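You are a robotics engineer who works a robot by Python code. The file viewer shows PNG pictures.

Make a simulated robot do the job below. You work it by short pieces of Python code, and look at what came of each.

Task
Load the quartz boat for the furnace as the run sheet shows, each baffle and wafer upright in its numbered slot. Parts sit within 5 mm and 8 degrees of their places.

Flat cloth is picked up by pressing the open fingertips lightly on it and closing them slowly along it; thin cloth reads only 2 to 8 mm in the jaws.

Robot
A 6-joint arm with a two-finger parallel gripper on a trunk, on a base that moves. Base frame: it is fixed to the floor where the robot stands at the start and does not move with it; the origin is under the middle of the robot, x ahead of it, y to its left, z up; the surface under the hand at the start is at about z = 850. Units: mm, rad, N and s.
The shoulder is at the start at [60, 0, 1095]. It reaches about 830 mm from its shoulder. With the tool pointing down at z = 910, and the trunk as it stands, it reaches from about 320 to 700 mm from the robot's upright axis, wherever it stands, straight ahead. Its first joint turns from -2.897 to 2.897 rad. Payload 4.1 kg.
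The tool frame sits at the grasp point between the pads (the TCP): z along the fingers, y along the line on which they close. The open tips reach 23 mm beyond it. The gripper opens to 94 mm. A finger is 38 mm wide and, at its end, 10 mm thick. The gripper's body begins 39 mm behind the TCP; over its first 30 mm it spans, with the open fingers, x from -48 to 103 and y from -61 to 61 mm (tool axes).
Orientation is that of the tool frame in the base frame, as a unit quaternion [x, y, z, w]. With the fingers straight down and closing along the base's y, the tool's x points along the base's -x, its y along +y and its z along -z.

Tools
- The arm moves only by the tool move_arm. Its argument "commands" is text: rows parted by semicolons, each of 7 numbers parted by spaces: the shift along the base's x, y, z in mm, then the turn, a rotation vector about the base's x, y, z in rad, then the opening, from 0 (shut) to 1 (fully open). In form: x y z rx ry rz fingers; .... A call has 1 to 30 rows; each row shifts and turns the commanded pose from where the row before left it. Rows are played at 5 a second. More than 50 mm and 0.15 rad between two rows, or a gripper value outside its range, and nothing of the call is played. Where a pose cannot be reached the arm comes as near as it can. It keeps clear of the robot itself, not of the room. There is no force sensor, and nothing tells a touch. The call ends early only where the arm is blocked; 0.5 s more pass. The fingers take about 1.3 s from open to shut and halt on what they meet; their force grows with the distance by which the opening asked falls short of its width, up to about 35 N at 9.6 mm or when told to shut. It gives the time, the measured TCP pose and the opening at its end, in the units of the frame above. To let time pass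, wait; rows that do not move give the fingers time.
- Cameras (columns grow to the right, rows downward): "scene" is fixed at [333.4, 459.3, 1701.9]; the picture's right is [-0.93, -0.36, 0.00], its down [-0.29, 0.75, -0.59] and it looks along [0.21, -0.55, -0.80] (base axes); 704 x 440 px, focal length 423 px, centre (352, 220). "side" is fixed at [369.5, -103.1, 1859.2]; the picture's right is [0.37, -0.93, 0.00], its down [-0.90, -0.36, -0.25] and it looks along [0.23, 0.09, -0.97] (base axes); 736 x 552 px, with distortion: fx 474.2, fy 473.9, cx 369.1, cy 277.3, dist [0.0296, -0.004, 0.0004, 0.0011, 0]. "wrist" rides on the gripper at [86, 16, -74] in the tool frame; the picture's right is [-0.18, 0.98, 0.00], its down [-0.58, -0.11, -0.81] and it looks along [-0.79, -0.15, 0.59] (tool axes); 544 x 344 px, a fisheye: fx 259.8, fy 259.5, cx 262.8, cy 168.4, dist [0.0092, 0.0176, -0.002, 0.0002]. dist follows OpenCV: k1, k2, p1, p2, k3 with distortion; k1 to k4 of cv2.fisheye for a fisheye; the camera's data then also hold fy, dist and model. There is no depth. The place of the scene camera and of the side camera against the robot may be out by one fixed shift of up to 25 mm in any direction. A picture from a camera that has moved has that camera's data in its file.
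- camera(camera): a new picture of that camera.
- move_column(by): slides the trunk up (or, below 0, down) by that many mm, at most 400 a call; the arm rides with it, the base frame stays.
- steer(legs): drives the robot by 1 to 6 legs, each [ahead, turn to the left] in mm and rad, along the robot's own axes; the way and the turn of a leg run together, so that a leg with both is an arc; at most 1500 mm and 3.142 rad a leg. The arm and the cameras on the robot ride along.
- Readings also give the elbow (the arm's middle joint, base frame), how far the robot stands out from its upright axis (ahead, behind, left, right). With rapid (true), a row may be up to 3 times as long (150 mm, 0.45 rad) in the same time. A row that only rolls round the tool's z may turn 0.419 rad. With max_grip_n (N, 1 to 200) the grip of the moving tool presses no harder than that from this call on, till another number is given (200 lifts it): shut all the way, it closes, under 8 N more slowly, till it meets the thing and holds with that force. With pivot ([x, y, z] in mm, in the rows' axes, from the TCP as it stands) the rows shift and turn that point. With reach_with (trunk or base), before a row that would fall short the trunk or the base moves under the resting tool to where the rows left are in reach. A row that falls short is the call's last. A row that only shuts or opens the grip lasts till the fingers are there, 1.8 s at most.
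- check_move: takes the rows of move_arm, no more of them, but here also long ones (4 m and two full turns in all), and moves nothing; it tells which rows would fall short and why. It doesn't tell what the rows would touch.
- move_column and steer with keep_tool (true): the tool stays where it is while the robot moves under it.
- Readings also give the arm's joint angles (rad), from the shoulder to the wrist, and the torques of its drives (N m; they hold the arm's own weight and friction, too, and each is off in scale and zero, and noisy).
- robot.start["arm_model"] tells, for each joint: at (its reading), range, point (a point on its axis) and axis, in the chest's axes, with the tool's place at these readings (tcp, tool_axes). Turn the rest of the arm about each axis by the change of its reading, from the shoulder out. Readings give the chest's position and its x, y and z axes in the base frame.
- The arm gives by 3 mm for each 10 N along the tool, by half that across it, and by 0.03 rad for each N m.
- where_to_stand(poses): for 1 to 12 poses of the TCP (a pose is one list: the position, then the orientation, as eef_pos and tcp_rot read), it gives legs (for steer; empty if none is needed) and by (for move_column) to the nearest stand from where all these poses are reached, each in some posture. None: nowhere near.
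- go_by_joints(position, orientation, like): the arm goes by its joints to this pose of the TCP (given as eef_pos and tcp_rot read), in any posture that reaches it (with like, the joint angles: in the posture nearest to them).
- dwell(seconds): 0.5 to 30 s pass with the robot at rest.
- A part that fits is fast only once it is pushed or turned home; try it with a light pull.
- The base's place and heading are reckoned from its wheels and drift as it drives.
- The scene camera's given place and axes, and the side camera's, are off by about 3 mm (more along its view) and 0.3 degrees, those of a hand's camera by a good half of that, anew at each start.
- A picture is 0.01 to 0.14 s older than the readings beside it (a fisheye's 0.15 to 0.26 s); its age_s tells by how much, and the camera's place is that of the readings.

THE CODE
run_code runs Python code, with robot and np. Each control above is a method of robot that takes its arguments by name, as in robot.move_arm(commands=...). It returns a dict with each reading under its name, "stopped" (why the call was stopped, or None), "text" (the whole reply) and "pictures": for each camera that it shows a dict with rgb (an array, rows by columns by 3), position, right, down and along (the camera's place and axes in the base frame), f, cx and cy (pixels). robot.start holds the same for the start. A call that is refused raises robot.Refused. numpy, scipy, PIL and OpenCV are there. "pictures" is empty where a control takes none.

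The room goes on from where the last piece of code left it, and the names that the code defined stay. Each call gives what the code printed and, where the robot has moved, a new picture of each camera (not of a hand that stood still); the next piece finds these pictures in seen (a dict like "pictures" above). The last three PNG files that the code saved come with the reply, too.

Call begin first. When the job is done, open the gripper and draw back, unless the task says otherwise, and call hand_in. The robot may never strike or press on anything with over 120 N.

Request:
begin()

```text
The code runs in /workdir/runs/start0.
time: 0.0
eef_pos: [395.8, -168.7, 1115.4]
tcp_rot: [0.0, 1.0, 0.0, -0.001]
width: 94.3
joint angles: [0.466, 0.063, 0.0, 1.953, 0.0, 1.126, -0.466]
joint torques: [0.24, -9.6, 0.02, -6.89, 0.11, -0.05, -0.01]
elbow: [111.8, -26.2, 1402.3]
trunk travel left (down, up): [-525.0, 65.0]
robot x, y, heading: [2.0, 1.6, 0.001]
stands out: [447.0, 255.0, 273.0, 268.0]
chest position: [0.1, -0.5, 1095.6]
chest axes: [[1.0, 0.0, 0.0], [0.0, 1.0, 0.0], [0.0, 0.0, 1.0]]
at 0 s; pictures: scene, wrist, side
```

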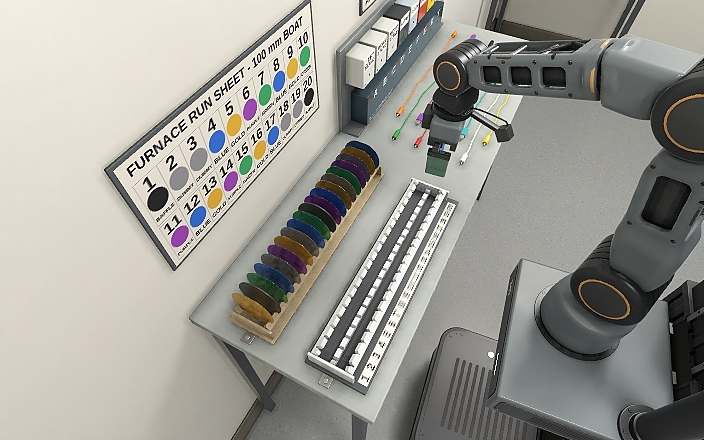

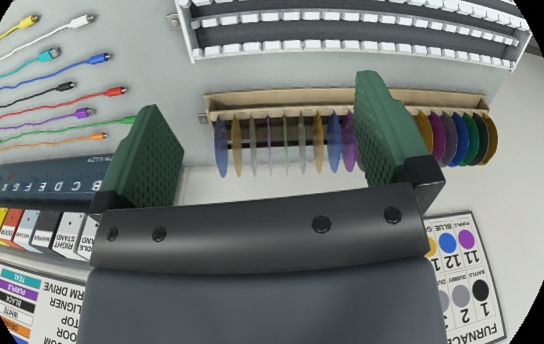

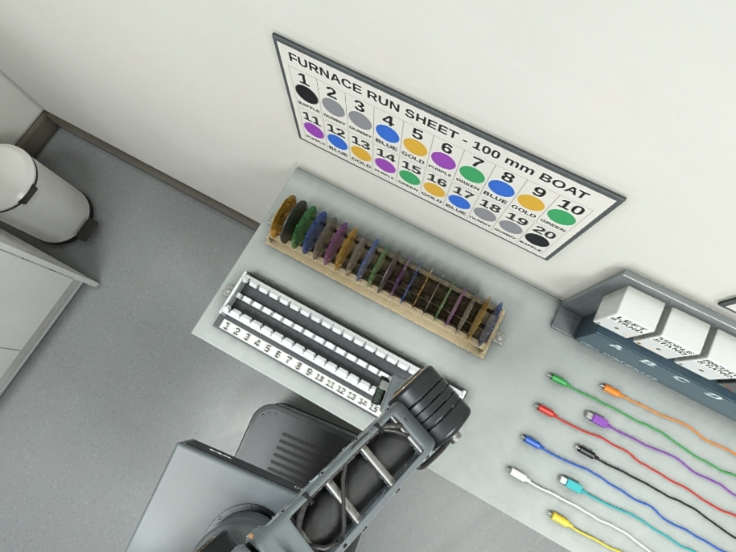

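```python
import numpy as np, cv2, time
from PIL import Image
st=robot.start
for k,v in st.items():
    if k!='pictures': print(k, v)
for k,p in st['pictures'].items():
    print(k,{a:(b if a!='rgb' else b.shape) for a,b in p.items()})
def crop(p,x0,y0,x1,y1,s,name):
    im=Image.fromarray(p['rgb'][y0:y1,x0:x1]); im=im.resize((int((x1-x0)*s),int((y1-y0)*s)),Image.LANCZOS); im.save(name)
P=st['pictures']
crop(P['side'],260,20,640,270,3.5,'a.png')
crop(P['side'],190,170,530,440,4,'b.png')
crop(P['scene'],200,120,480,420,4,'c.png')
```

```text
stopped None
text time: 0.0
eef_pos: [395.8, -168.7, 1115.4]
tcp_rot: [0.0, 1.0, 0.0, -0.001]
width: 94.3
joint angles: [0.466, 0.063, 0.0, 1.953, 0.0, 1.126, -0.466]
joint torques: [0.24, -9.6, 0.02, -6.89, 0.11, -0.05, -0.01]
elbow: [111.8, -26.2, 1402.3]
trunk travel left (down, up): [-525.0, 65.0]
robot x, y, heading: [2.0, 1.6, 0.001]
stands out: [447.0, 255.0, 273.0, 268.0]
chest position: [0.1, -0.5, 1095.6]
chest axes: [[1.0, 0.0, 0.0], [0.0, 1.0, 0.0], [0.0, 0.0, 1.0]]
time 0.0
eef_pos [395.8, -168.7, 1115.4]
tcp_rot [0.0, 1.0, 0.0, -0.001]
width 94.3
joint angles [0.466, 0.063, 0.0, 1.953, 0.0, 1.126, -0.466]
joint torques [0.24, -9.6, 0.02, -6.89, 0.11, -0.05, -0.01]
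elbow [111.8, -26.2, 1402.3]
trunk travel left (down, up) [-525.0, 65.0]
robot x, y, heading [2.0, 1.6, 0.001]
stands out [447.0, 255.0, 273.0, 268.0]
chest position [0.1, -0.5, 1095.6]
chest axes [[1.0, 0.0, 0.0], [0.0, 1.0, 0.0], [0.0, 0.0, 1.0]]
arm_model {'at': [0.46565, 0.06301, 0.0, 1.95233, 0.0, 1.12626, -0.46548], 'range': [[-2.86234, 2.86234], [-1.46608, 2.05949], [0.0, 0.0], [0.03491, 2.56563], [-2.86234, 2.86234], [-2.00713, 2.00713], [-3.00197, 3.00197]], 'point': [[60.0, 0.0, -160.8], [60.0, 0.0, 0.1], [65.3, -2.7, 93.5], [109.9, -25.1, 309.3], [210.8, -75.8, 295.7], [395.5, -168.6, 197.2], [395.5, -168.6, 127.2]], 'axis': [[0.0, 0.0, -1.0], [0.449, 0.8936, 0.0], [0.0, 0.0, 0.0], [0.449, 0.8936, 0.0], [0.8067, -0.4053, -0.43], [0.4489, 0.8936, 0.0], [0.0, 0.0, -1.0]], 'slides': [False, False, False, False, False, False, False], 'tcp': [395.5, -168.6, 20.2], 'tool_axes': [[-1.0, 0.0, 0.0], [0.0, 1.0, 0.0], [0.0, 0.0, -1.0]]}
scene {'position': array([ 333.4,  459.3, 1701.9]), 'right': array([-0.9331, -0.3595,  0.    ]), 'down': array([-0.289 ,  0.7503, -0.5946]), 'along': array([ 0.2137, -0.5548, -0.804 ]), 'f': 423.1, 'cx': 352.0, 'cy': 220.0, 'age_s': 0.07, 'rgb': (440, 704, 3)}
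wrist {'position': array([ 310.6, -150.1, 1189.5]), 'right': array([ 1.839e-01,  9.829e-01, -9.000e-04]), 'down': array([ 0.582 , -0.1083,  0.806 ]), 'along': array([ 0.7921, -0.1488, -0.592 ]), 'f': 259.8, 'cx': 262.8, 'cy': 168.4, 'fy': 259.5, 'dist': array([ 0.0092,  0.0176, -0.002 ,  0.0002]), 'model': 'fisheye', 'age_s': 0.184, 'rgb': (344, 544, 3)}
side {'position': array([ 369.5, -103.1, 1859.2]), 'right': array([ 0.3713, -0.9285,  0.    ]), 'down': array([-0.8994, -0.3596, -0.2485]), 'along': array([ 0.2307,  0.0922, -0.9686]), 'f': 474.2, 'cx': 369.1, 'cy': 277.3, 'fy': 473.9, 'dist': array([ 0.0296, -0.004 ,  0.0004,  0.0011,  0.    ]), 'model': 'radial', 'age_s': 0.071, 'rgb': (552, 736, 3)}
at 0 s; pictures: a.png, b.png, c.png
```

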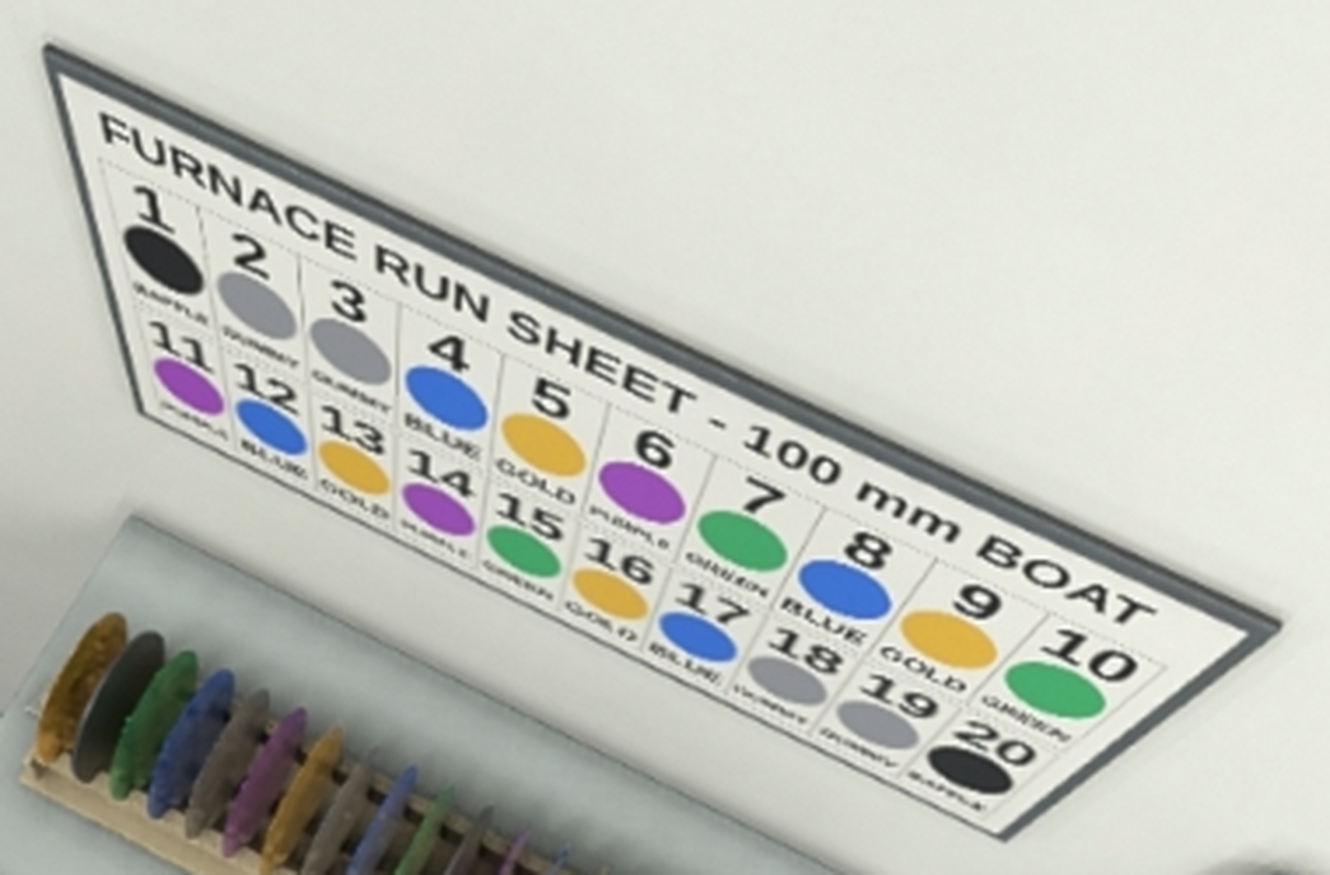

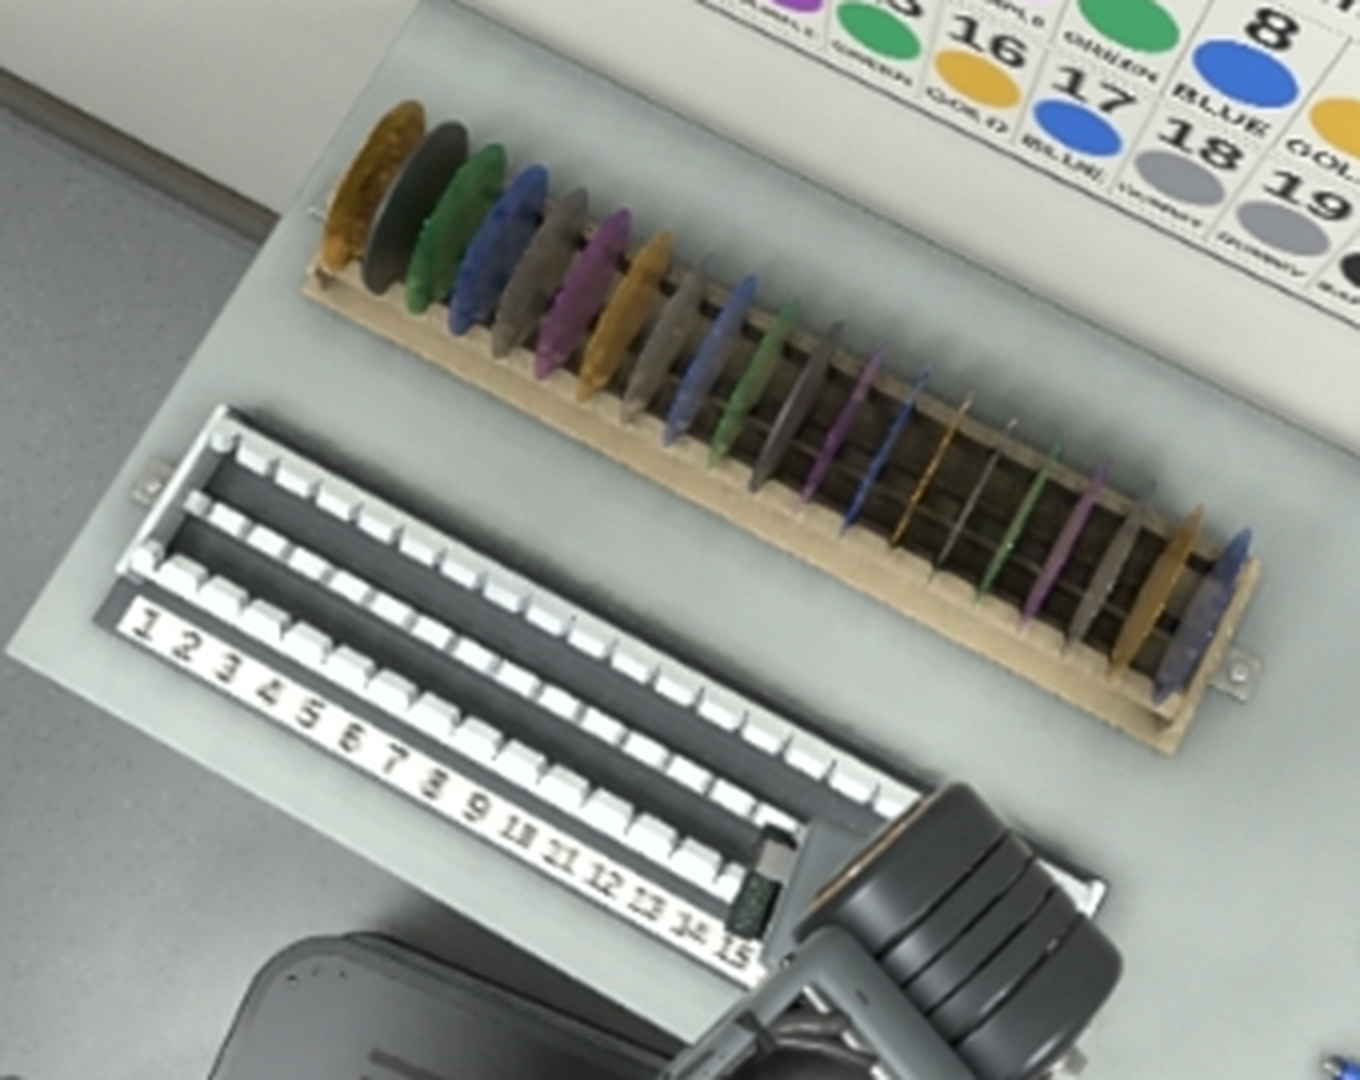

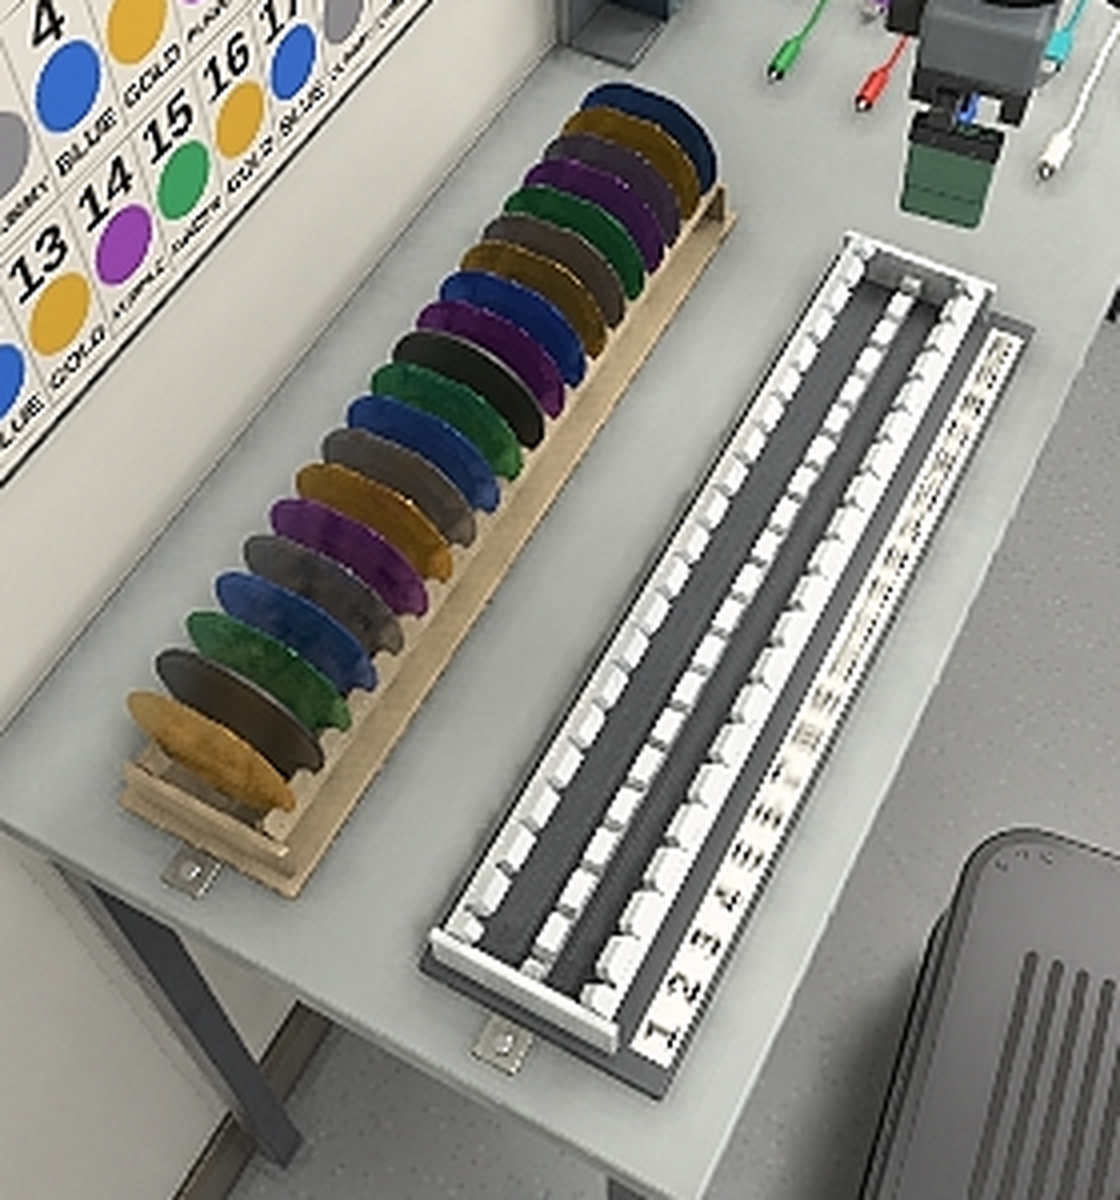

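```python
from scipy.spatial.transform import Rotation as Rot
from scipy.optimize import least_squares
def camR(p):
    R=np.array([p['right'],p['down'],p['along']],float)
    u,s,vt=np.linalg.svd(R); return u@vt
def proj(p,X):
    X=np.atleast_2d(np.array(X,float)); c=(X-p['position'])@camR(p).T
    fx=p['f']; fy=p.get('fy',fx); m=p.get('model')
    if m=='fisheye':
        r=np.hypot(c[:,0],c[:,1]); th=np.arctan2(r,c[:,2]); k=p['dist']
        td=th*(1+k[0]*th**2+k[1]*th**4+k[2]*th**6+k[3]*th**8)
        s=td/np.maximum(r,1e-9); x=c[:,0]*s; y=c[:,1]*s
    else:
        x=c[:,0]/c[:,2]; y=c[:,1]/c[:,2]
        if m=='radial':
            k1,k2,p1,p2,k3=p['dist']; r2=x*x+y*y; f=1+k1*r2+k2*r2**2+k3*r2**3
            x,y=x*f+2*p1*x*y+p2*(r2+2*x*x), y*f+p1*(r2+2*y*y)+2*p2*x*y
    return np.stack([fx*x+p['cx'],fy*y+p['cy']],1)
def ray(p,uv):
    uv=np.atleast_2d(np.array(uv,float)); fx=p['f']; fy=p.get('fy',fx); m=p.get('model')
    x=(uv[:,0]-p['cx'])/fx; y=(uv[:,1]-p['cy'])/fy
    if m=='fisheye':
        td=np.hypot(x,y); th=td.copy(); k=p['dist']
        for i in range(20): th=td/(1+k[0]*th**2+k[1]*th**4+k[2]*th**6+k[3]*th**8)
        s=np.sin(th)/np.maximum(td,1e-9); d=np.stack([x*s,y*s,np.cos(th)],1)
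    else:
        if m=='radial':
            K=np.array([[fx,0,p['cx']],[0,fy,p['cy']],[0,0,1]])
            q=cv2.undistortPoints(uv.reshape(-1,1,2),K,np.array(p['dist'])).reshape(-1,2); x,y=q[:,0],q[:,1]
        d=np.stack([x,y,np.ones_like(x)],1)
    d=d@camR(p); return d/np.linalg.norm(d,axis=1,keepdims=True)
def onz(p,uv,z):
    d=ray(p,uv); t=(z-p['position'][2])/d[:,2]; return p['position']+d*t[:,None]
def tri(obs):
    A=np.zeros((3,3)); b=np.zeros(3)
    for p,uv in obs:
        d=ray(p,uv)[0]; M=np.eye(3)-np.outer(d,d); A+=M; b+=M@p['position']
    X=np.linalg.solve(A,b)
    return X,[np.round(proj(p,X)[0]-uv,1) for p,uv in obs]
np.set_printoptions(precision=2,suppress=True,linewidth=160)
sd=lambda u,v:(190+u/4-.5,170+v/4-.5)
sc=lambda u,v:(200+u/4-.5,120+v/4-.5)
for n,a,b in [('boat screw L',sd(150,487),sc(503,1043)),('rack corner L near',sd(305,292),sc(293,895)),('rack corner R near',sd(1173,755),sc(737,215)),('boat plate corner',sd(95,620),sc(660,1098)),('table corner',sd(8,652),(375,423)),('boat end top far',sd(224,407),sc(435,932))]:
    print(n,tri([(P['side'],a),(P['scene'],b)]), onz(P['side'],a,850),onz(P['scene'],b,850))
print(onz(P['side'],sd(1238,672),852), onz(P['wrist'],(202,118),852), onz(P['wrist'],(172,22),852))
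```

```text
boat screw L (array([464.18, 259.84, 874.05]), [array([ 0.1, -0.2]), array([0.3, 0.1])]) [[465.94 268.62 850.  ]] [[468.53 254.08 850.  ]]
rack corner L near (array([593.22, 230.52, 870.4 ]), [array([-0.1,  0.4]), array([-0.4, -0.1])]) [[598.72 237.59 850.  ]] [[598.7  224.85 850.  ]]
rack corner R near (array([ 531.79, -289.79,  869.85]), [array([-0.1,  0.2]), array([-0.2, -0. ])]) [[ 535.49 -293.5   850.  ]] [[ 536.07 -307.65  850.  ]]
boat plate corner (array([387.91, 255.85, 871.18]), [array([-0.2,  0.5]), array([-0.6, -0.2])]) [[389.52 263.65 850.  ]] [[388.08 250.58 850.  ]]
table corner (array([354.74, 294.02, 861.41]), [array([-0.5,  1.2]), array([-1.4, -0.5])]) [[357.16 298.72 850.  ]] [[352.43 291.63 850.  ]]
boat end top far (array([511.98, 231.6 , 904.03]), [array([-0.2,  0.7]), array([-0.8, -0.2])]) [[521.64 250.82 850.  ]] [[522.42 216.09 850.  ]]
[[ 589.27 -311.27  852.  ]] [[ 593.45 -313.33  852.  ]] [[ 411.03 -293.98  852.  ]]
at 0 s; pictures: none, as the robot has not moved
```

```python
R0=Rot.from_quat([0,1,0,0])
def Rt(yaw=0,pitch=0,roll=0):
    # yaw about base z; pitch about the yawed y (closing axis); roll about the yawed x
    return Rot.from_euler('z',yaw)*Rot.from_euler('y',pitch)*Rot.from_euler('x',roll)*R0
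S={'p':np.array(st['eef_pos'],float),'R':Rot.from_quat(st['tcp_rot']),'g':1.0,'last':st}
def rows_to(p,R=None,g=None,step=40,rstep=0.12,frm=None):
    p0,Ra,g0=frm if frm is not None else (S['p'],S['R'],S['g'])
    R=Ra if R is None else R; g=g0 if g is None else g
    dp=np.array(p,float)-p0; rv=(R*Ra.inv()).as_rotvec()
    n=max(1,int(np.ceil(max(np.linalg.norm(dp)/step,np.linalg.norm(rv)/rstep)-1e-9)))
    return [list(dp/n)+list(rv/n)+[g] for i in range(n)],(np.array(p,float),R,g)
def fmt(rows): return '; '.join(' '.join('%.4f'%v if i<3 else '%.6f'%v for i,v in enumerate(r)) for r in rows)
def play(rows,end,**kw):
    for i in range(0,len(rows),30):
        r=robot.move_arm(commands=fmt(rows[i:i+30]),**kw)
        S['last']=r
        if r['stopped']:
            print('STOPPED',r['text']); S['p']=np.array(r['eef_pos'],float); S['R']=Rot.from_quat(r['tcp_rot']); S['g']=rows[i][6]
            raise RuntimeError('stopped')
    S['p'],S['R'],S['g']=end
    return r
def go(p,R=None,g=None,step=40,rstep=0.12,hold=0,**kw):
    rows,end=rows_to(p,R,g,step,rstep)
    rows+= [[0]*6+[end[2]]]*hold
    return play(rows,end,**kw)
def err(r=None):
    r=r or S['last']
    return np.array(r['eef_pos'])-S['p'], (Rot.from_quat(r['tcp_rot'])*S['R'].inv()).as_rotvec()*1000, r['width']
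LOG=[]
def snap(cam='wrist',tag=''):
    r=robot.camera(camera=cam); p=r['pictures'][cam]; p['eef']=np.array(r['eef_pos']); p['quat']=np.array(r['tcp_rot']); p['width']=r['width']; p['tag']=tag; p['q']=r['joint angles']; p['cmd']=(S['p'].copy(),S['R'])
    LOG.append(p); return p
YAW=-0.117
r=go([440,-168,1060],Rt(YAW)); print(r['text']); print(r['pictures'].keys()); print(err())
p=snap(); print({a:b for a,b in p.items() if a!='rgb'})
crop(p,0,0,544,344,2.5,'a.png')
```

```text
time: 0.9
eef_pos: [437.9, -168.2, 1060.7]
tcp_rot: [0.058, 0.998, 0.001, 0.001]
width: 94.3
joint angles: [0.421, 0.25, 0.0, 1.894, 0.003, 0.998, -0.304]
joint torques: [0.45, -11.66, -0.06, -6.11, 0.18, -0.13, -0.09]
elbow: [164.3, -46.6, 1387.0]
joints allow a turn about the tool's z of: [3.316, -2.618]
trunk travel left (down, up): [-525.0, 65.0]
robot x, y, heading: [2.0, 1.6, 0.001]
stands out: [491.0, 255.0, 273.0, 268.0]
chest position: [-0.2, -0.4, 1095.7]
chest axes: [[1.0, 0.0, 0.0003], [0.0, 1.0, -0.0001], [-0.0003, 0.0001, 1.0]]
dict_keys([])
(array([-2.1, -0.2,  0.7]), array([ 1.88, -2.11,  0.9 ]), 94.3)
Traceback (most recent call last):
  File "code3", line 36, in <module>
    p=snap(); print({a:b for a,b in p.items() if a!='rgb'})
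  File "code3", line 32, in snap
    r=robot.camera(camera=cam); p=r['pictures'][cam]; p['eef']=np.array(r['eef_pos']); p['quat']=np.array(r['tcp_rot']); p['width']=r['width']; p['tag']=tag; p['q']=r['joint angles']; p['cmd']=(S['p'].copy(),S['R'])
                                                                        ~^^^^^^^^^^^
KeyError: 'eef_pos'
at 1 s; pictures: scene, wrist, side
```

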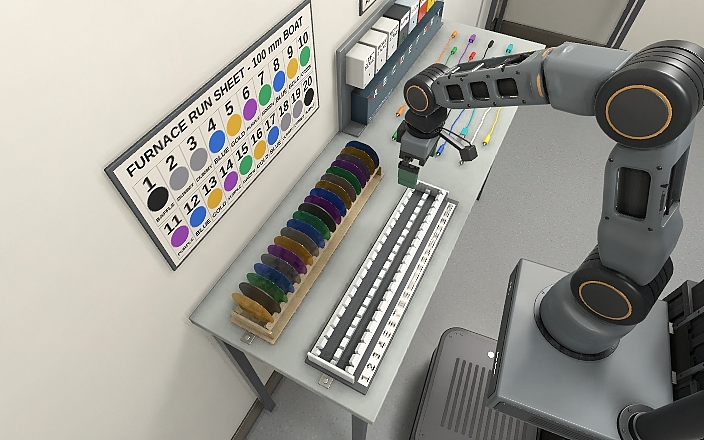

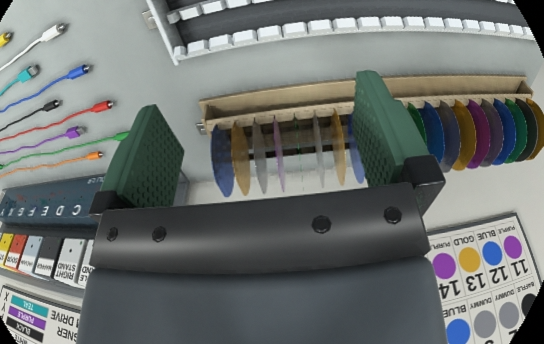

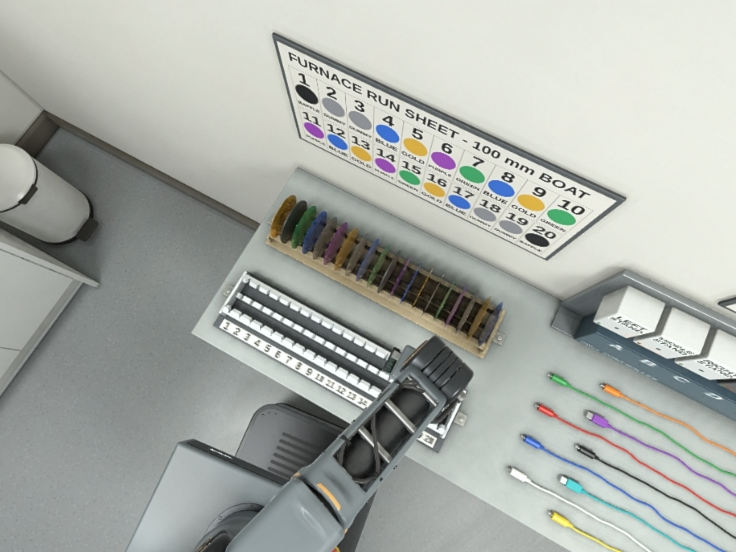

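```python
def snap(cam='wrist',tag=''):
    r=robot.camera(camera=cam); p=r['pictures'][cam]; l=S['last']
    p['eef']=np.array(l['eef_pos']); p['quat']=np.array(l['tcp_rot']); p['width']=l['width']; p['tag']=tag; p['q']=l['joint angles']; p['cmd']=(S['p'].copy(),S['R'])
    LOG.append(p); return p
def wait(t=0.5):
    r=robot.dwell(seconds=t); S['last']=r; return r
r=robot.camera(camera='wrist'); print(r['text'], r.keys())
wait(1); print(err())
def show(p,name,s=2.5,box=None,pts=None,flip=True):
    x0,y0,x1,y1=box or (0,0,p['rgb'].shape[1],p['rgb'].shape[0])
    im=cv2.resize(np.ascontiguousarray(p['rgb'][y0:y1,x0:x1]),None,fx=s,fy=s,interpolation=cv2.INTER_CUBIC)
    if pts is not None:
        for X,col in pts:
            for u,v in proj(p,X):
                cv2.circle(im,(int(round(((u-x0+.5)*s-.5)*16)),int(round(((v-y0+.5)*s-.5)*16))),20,col,-1,cv2.LINE_AA,4)
    if name: Image.fromarray(im).save(name)
    return im
go([385,-215,1000],Rt(YAW)); print(err()); wait(); print(err())
p=snap(); print({a:b for a,b in p.items() if a!='rgb'})
show(p,'a.png')
```

```text
taken dict_keys(['stopped', 'text', 'taken', 'pictures'])
(array([-2.1, -0.2,  1. ]), array([ 1.76, -4.11,  2.9 ]), 94.3)
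(array([-1.1,  1.3,  1.5]), array([ 3.76, -4.23,  2.9 ]), 94.3)
(array([-0.9,  1.1, -0.3]), array([ 1.76, -4.11,  2.9 ]), 94.3)
{'position': array([ 300.3, -185.6, 1074.3]), 'right': array([0.3 , 0.95, 0.  ]), 'down': array([ 0.56, -0.18,  0.81]), 'along': array([ 0.77, -0.24, -0.59]), 'f': 259.8, 'cx': 262.8, 'cy': 168.4, 'fy': 259.5, 'dist': array([ 0.01,  0.02, -0.  ,  0.  ]), 'model': 'fisheye', 'age_s': 0.178, 'eef': array([ 384.1, -213.9,  999.7]), 'quat': array([0.06, 1.  , 0.  , 0.  ]), 'width': 94.3, 'tag': '', 'q': [0.585, 0.279, 0.0, 2.059, 0.007, 0.801, -0.471], 'cmd': (array([ 385., -215., 1000.]), Rotation.from_matrix(array([[-0.99,  0.12,  0.  ],
                            [ 0.12,  0.99,  0.  ],
                            [ 0.  ,  0.  , -1.  ]])))}
at 3 s; pictures: scene, wrist, side, a.png
```

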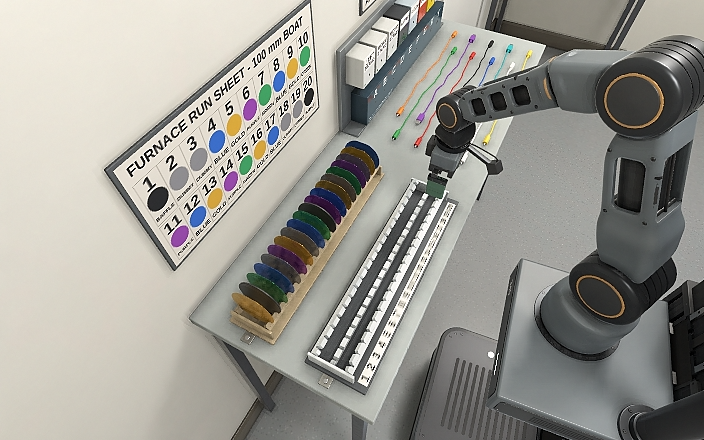

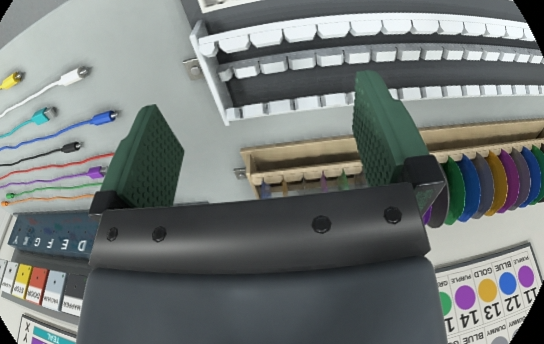

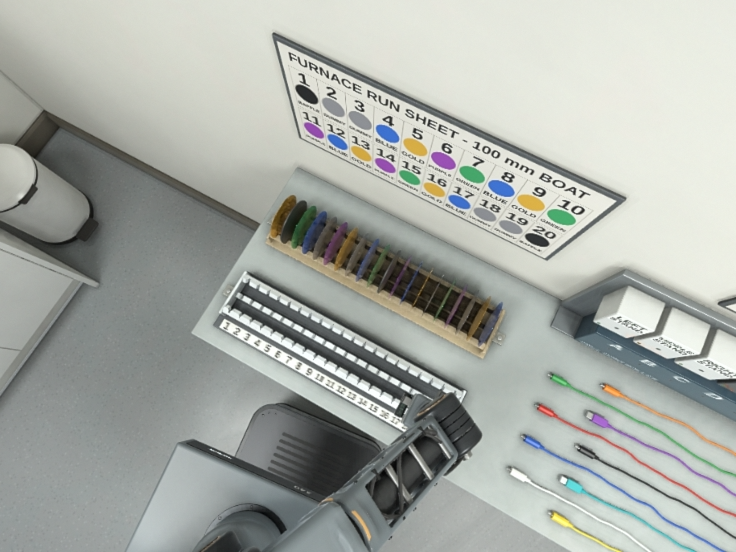

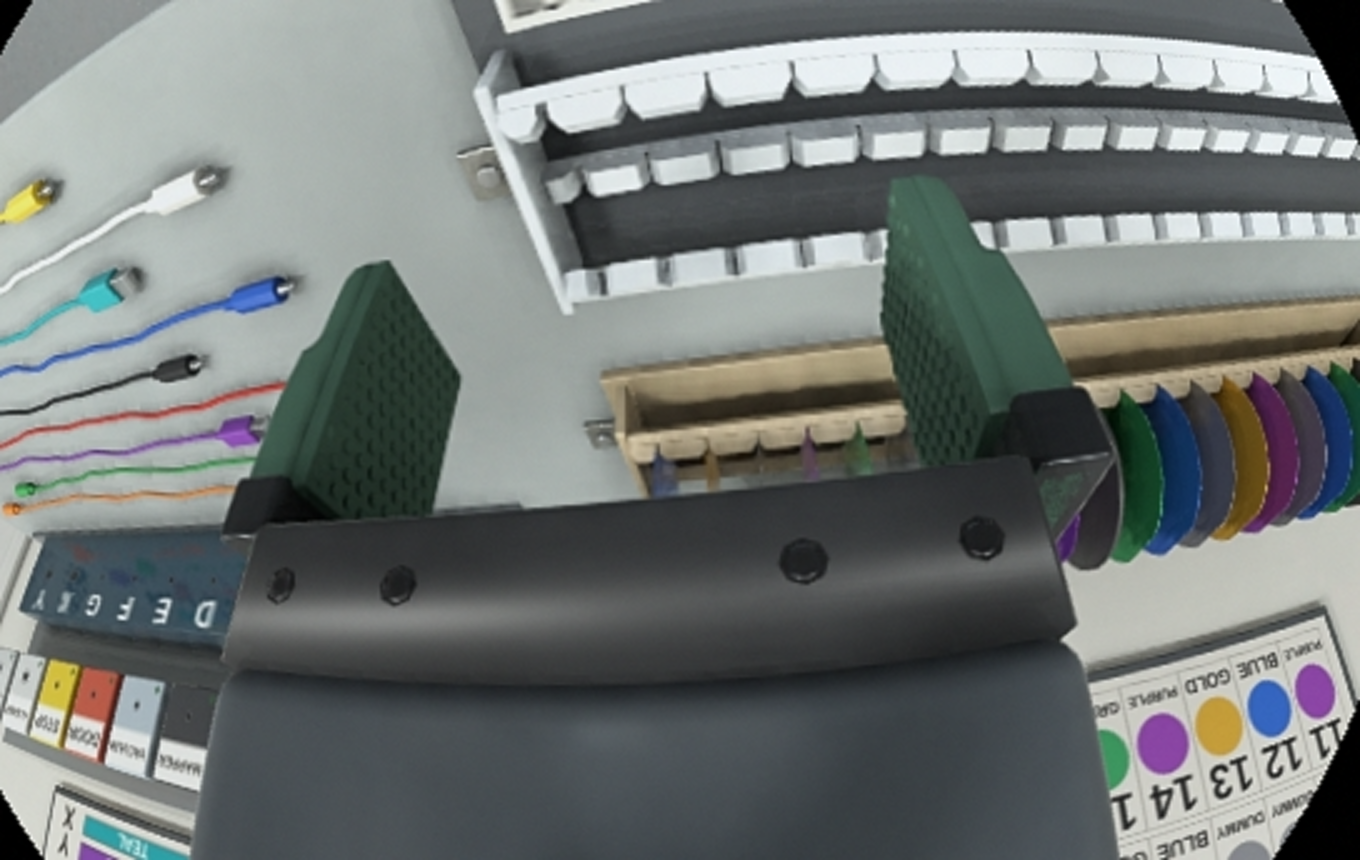

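```python
ax=np.array([-np.sin(YAW),np.cos(YAW),0]); ac=np.array([np.cos(YAW),np.sin(YAW),0]); ez=np.array([0,0,1.])
O=np.array([437.,-15,0])
def W(a,s,z): return O+ac*a+ax*s+ez*z
views=[]
for a,s,z in [(-35,-230,950),(-35,-120,950),(-35,0,950),(-35,120,950),(-35,230,950)]:
    go(W(a,s,z),Rt(YAW)); wait(0.6); views.append(snap(tag='boat')); print(err())
show(views[0],'a.png'); show(views[2],'b.png'); show(views[4],'c.png')
```

```text
(array([-0.39,  0.24,  1.2 ]), array([ 1.76, -4.11,  2.9 ]), 94.3)
(array([-1.13,  1.89, -0.7 ]), array([ 1.88, -2.11,  2.9 ]), 94.3)
(array([ 2.46, -1.39, -0.1 ]), array([ 3.88, -2.23,  0.9 ]), 94.3)
(array([1.45, 0.63, 2.5 ]), array([ 3.76, -4.23,  0.9 ]), 94.3)
(array([1.61, 0.99, 1.4 ]), array([ 1.76, -4.11, -1.1 ]), 94.3)
at 11 s; pictures: scene, wrist, side, a.png, b.png, c.png
```

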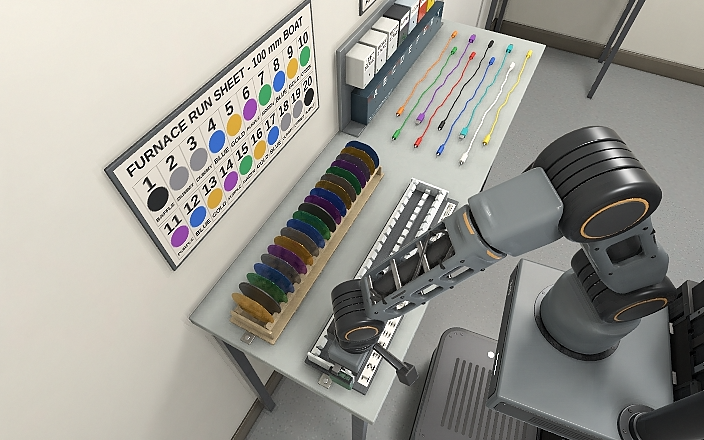

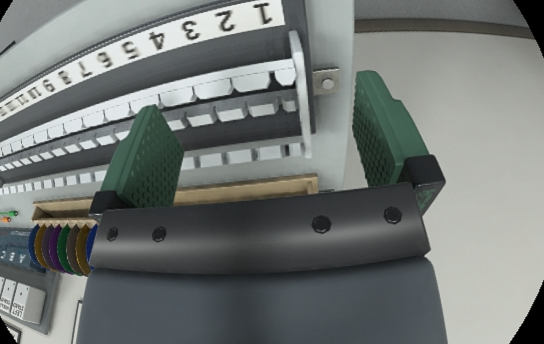

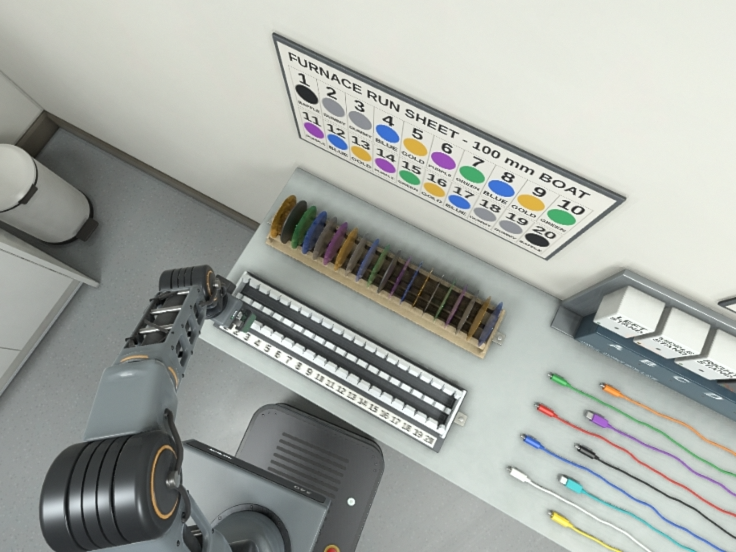

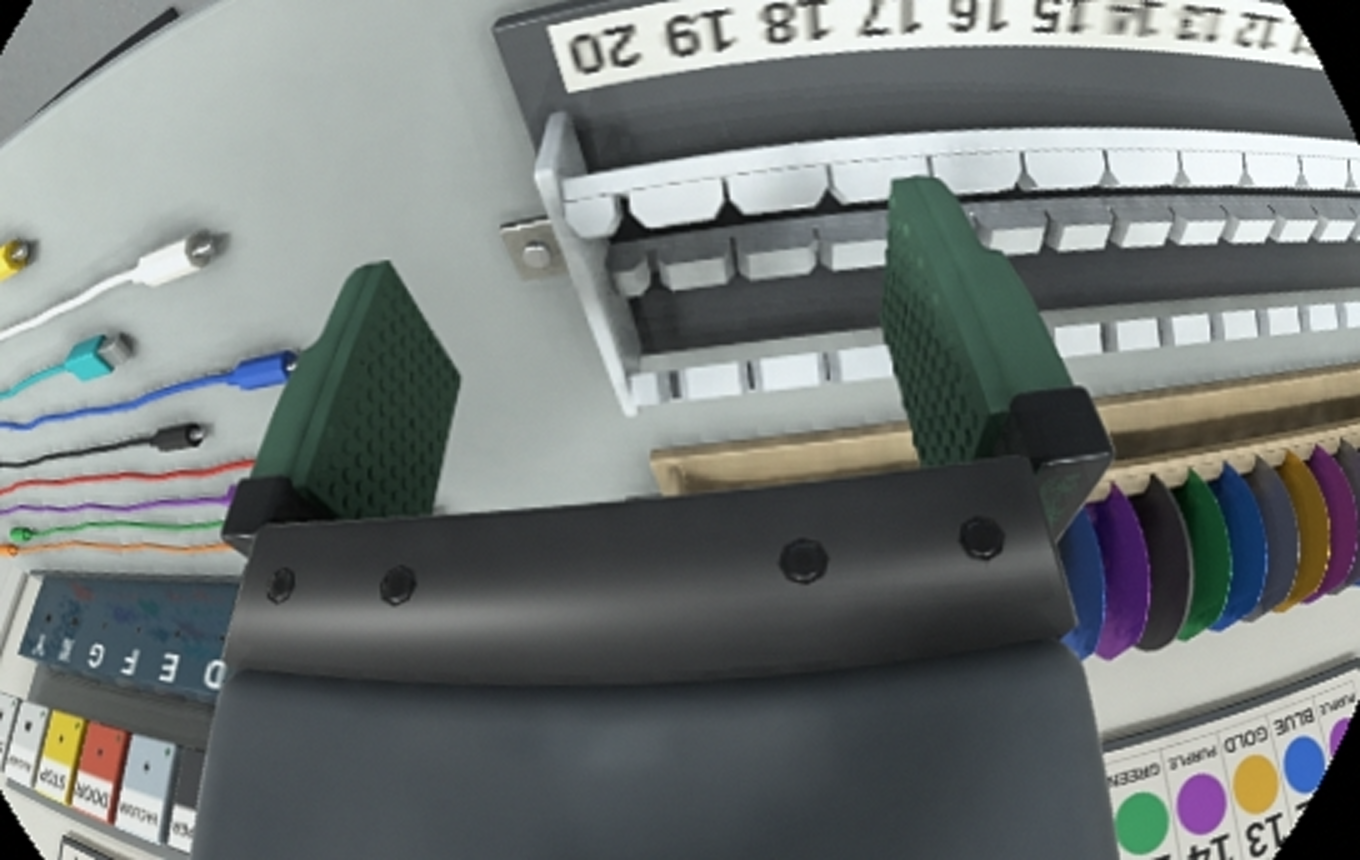

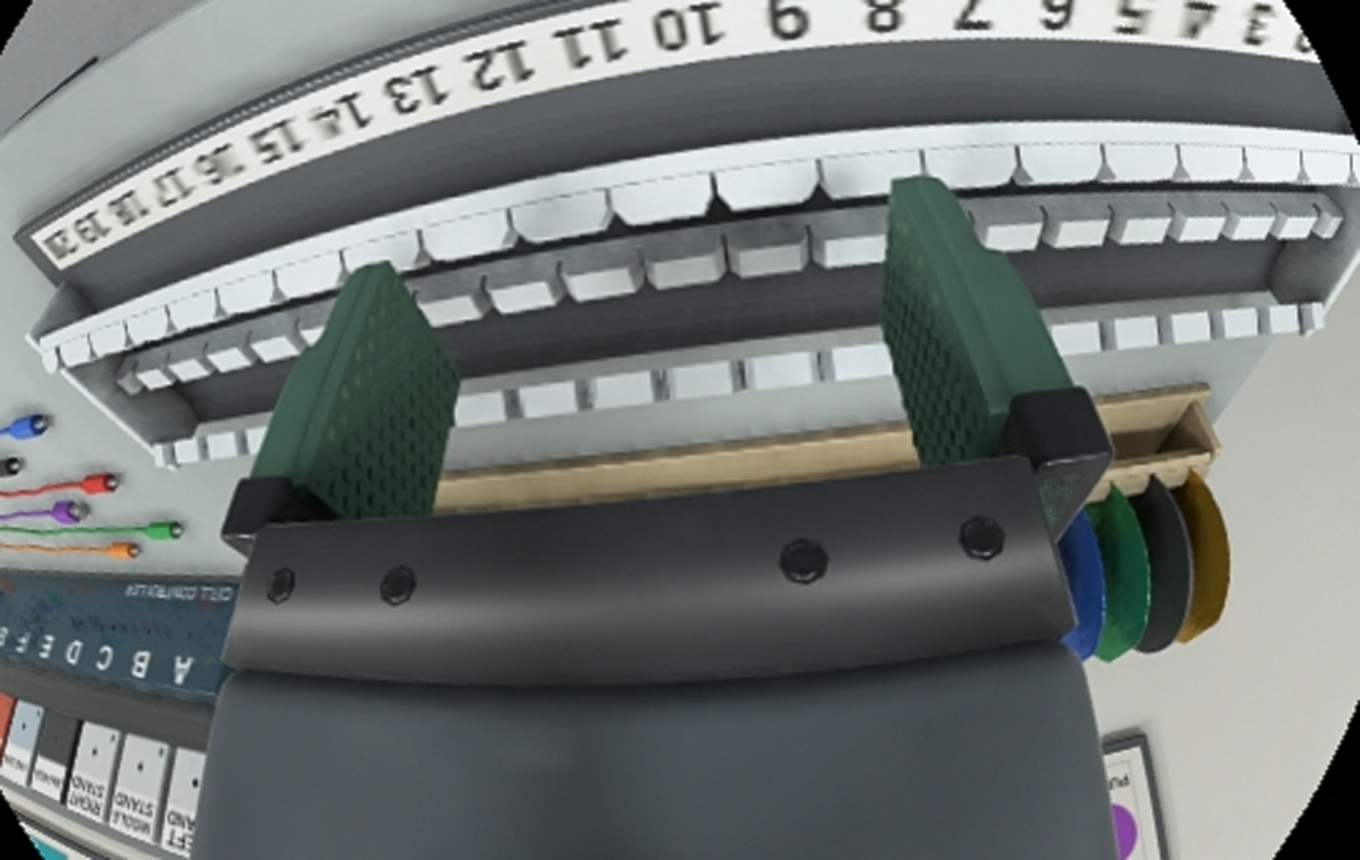

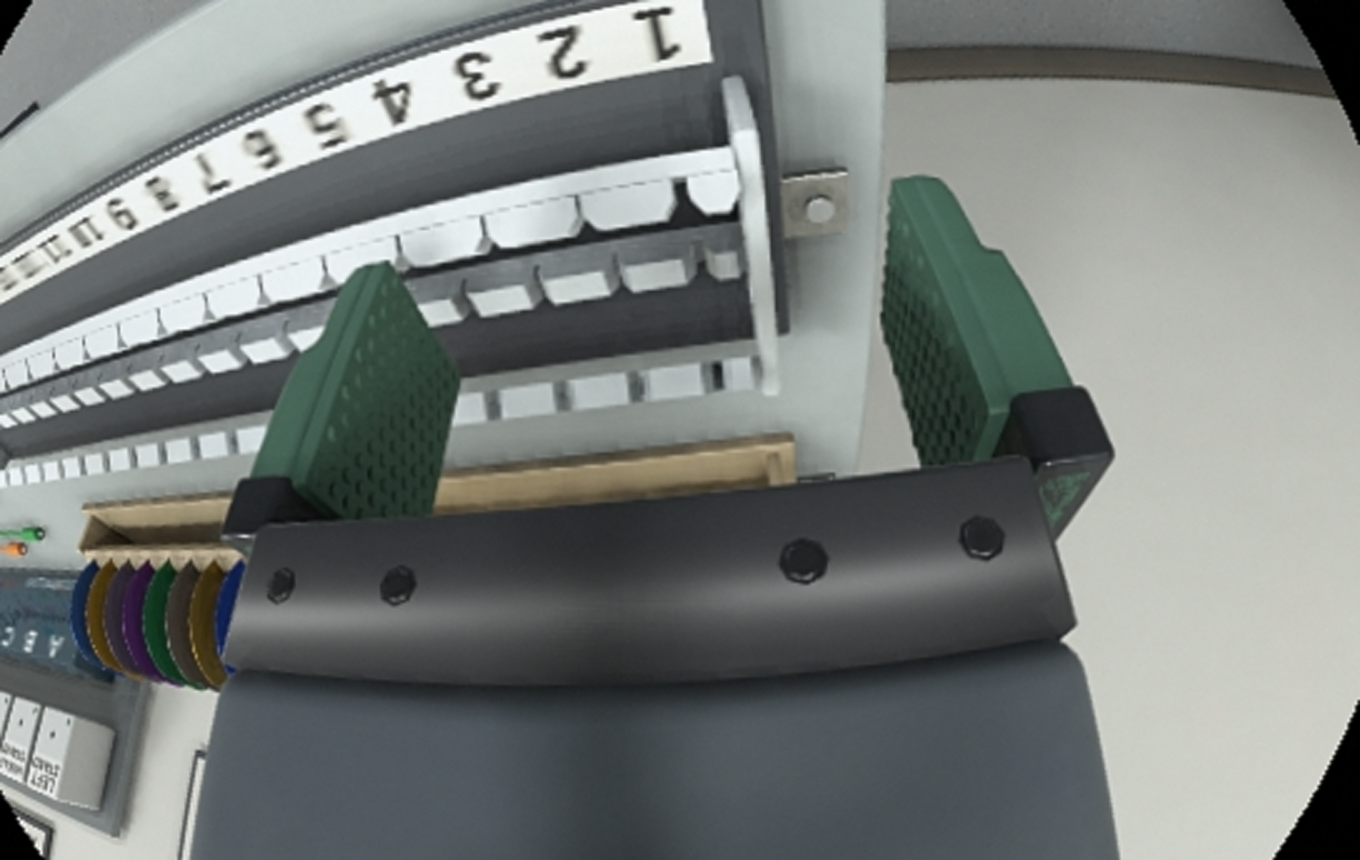

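```python
go(W(-35,230,1040),Rt(YAW))
rviews=[]
for a,s,z in [(70,230,1040),(70,120,1040),(70,0,1040),(70,-120,1040),(70,-230,1040)]:
    go(W(a,s,z),Rt(YAW)); wait(0.6); rviews.append(snap(tag='rack')); print(err())
show(rviews[0],'a.png'); show(rviews[2],'b.png'); show(rviews[4],'c.png')
```

```text
(array([2.53, 1.54, 0.7 ]), array([ 1.76, -4.11, -1.1 ]), 94.3)
(array([ 0.47,  1.59, -1.  ]), array([ 1.76, -4.11, -1.1 ]), 94.3)
(array([-0.52,  0.37, -2.3 ]), array([ 1.76, -4.11, -1.1 ]), 94.3)
(array([ 2.89, -1.75, -1.  ]), array([ 1.76, -4.11, -1.1 ]), 94.3)
(array([ 0.13, -2.6 ,  0.7 ]), array([ 1.76, -4.11, -1.1 ]), 94.3)
at 20 s; pictures: scene, wrist, side, a.png, b.png, c.png
```

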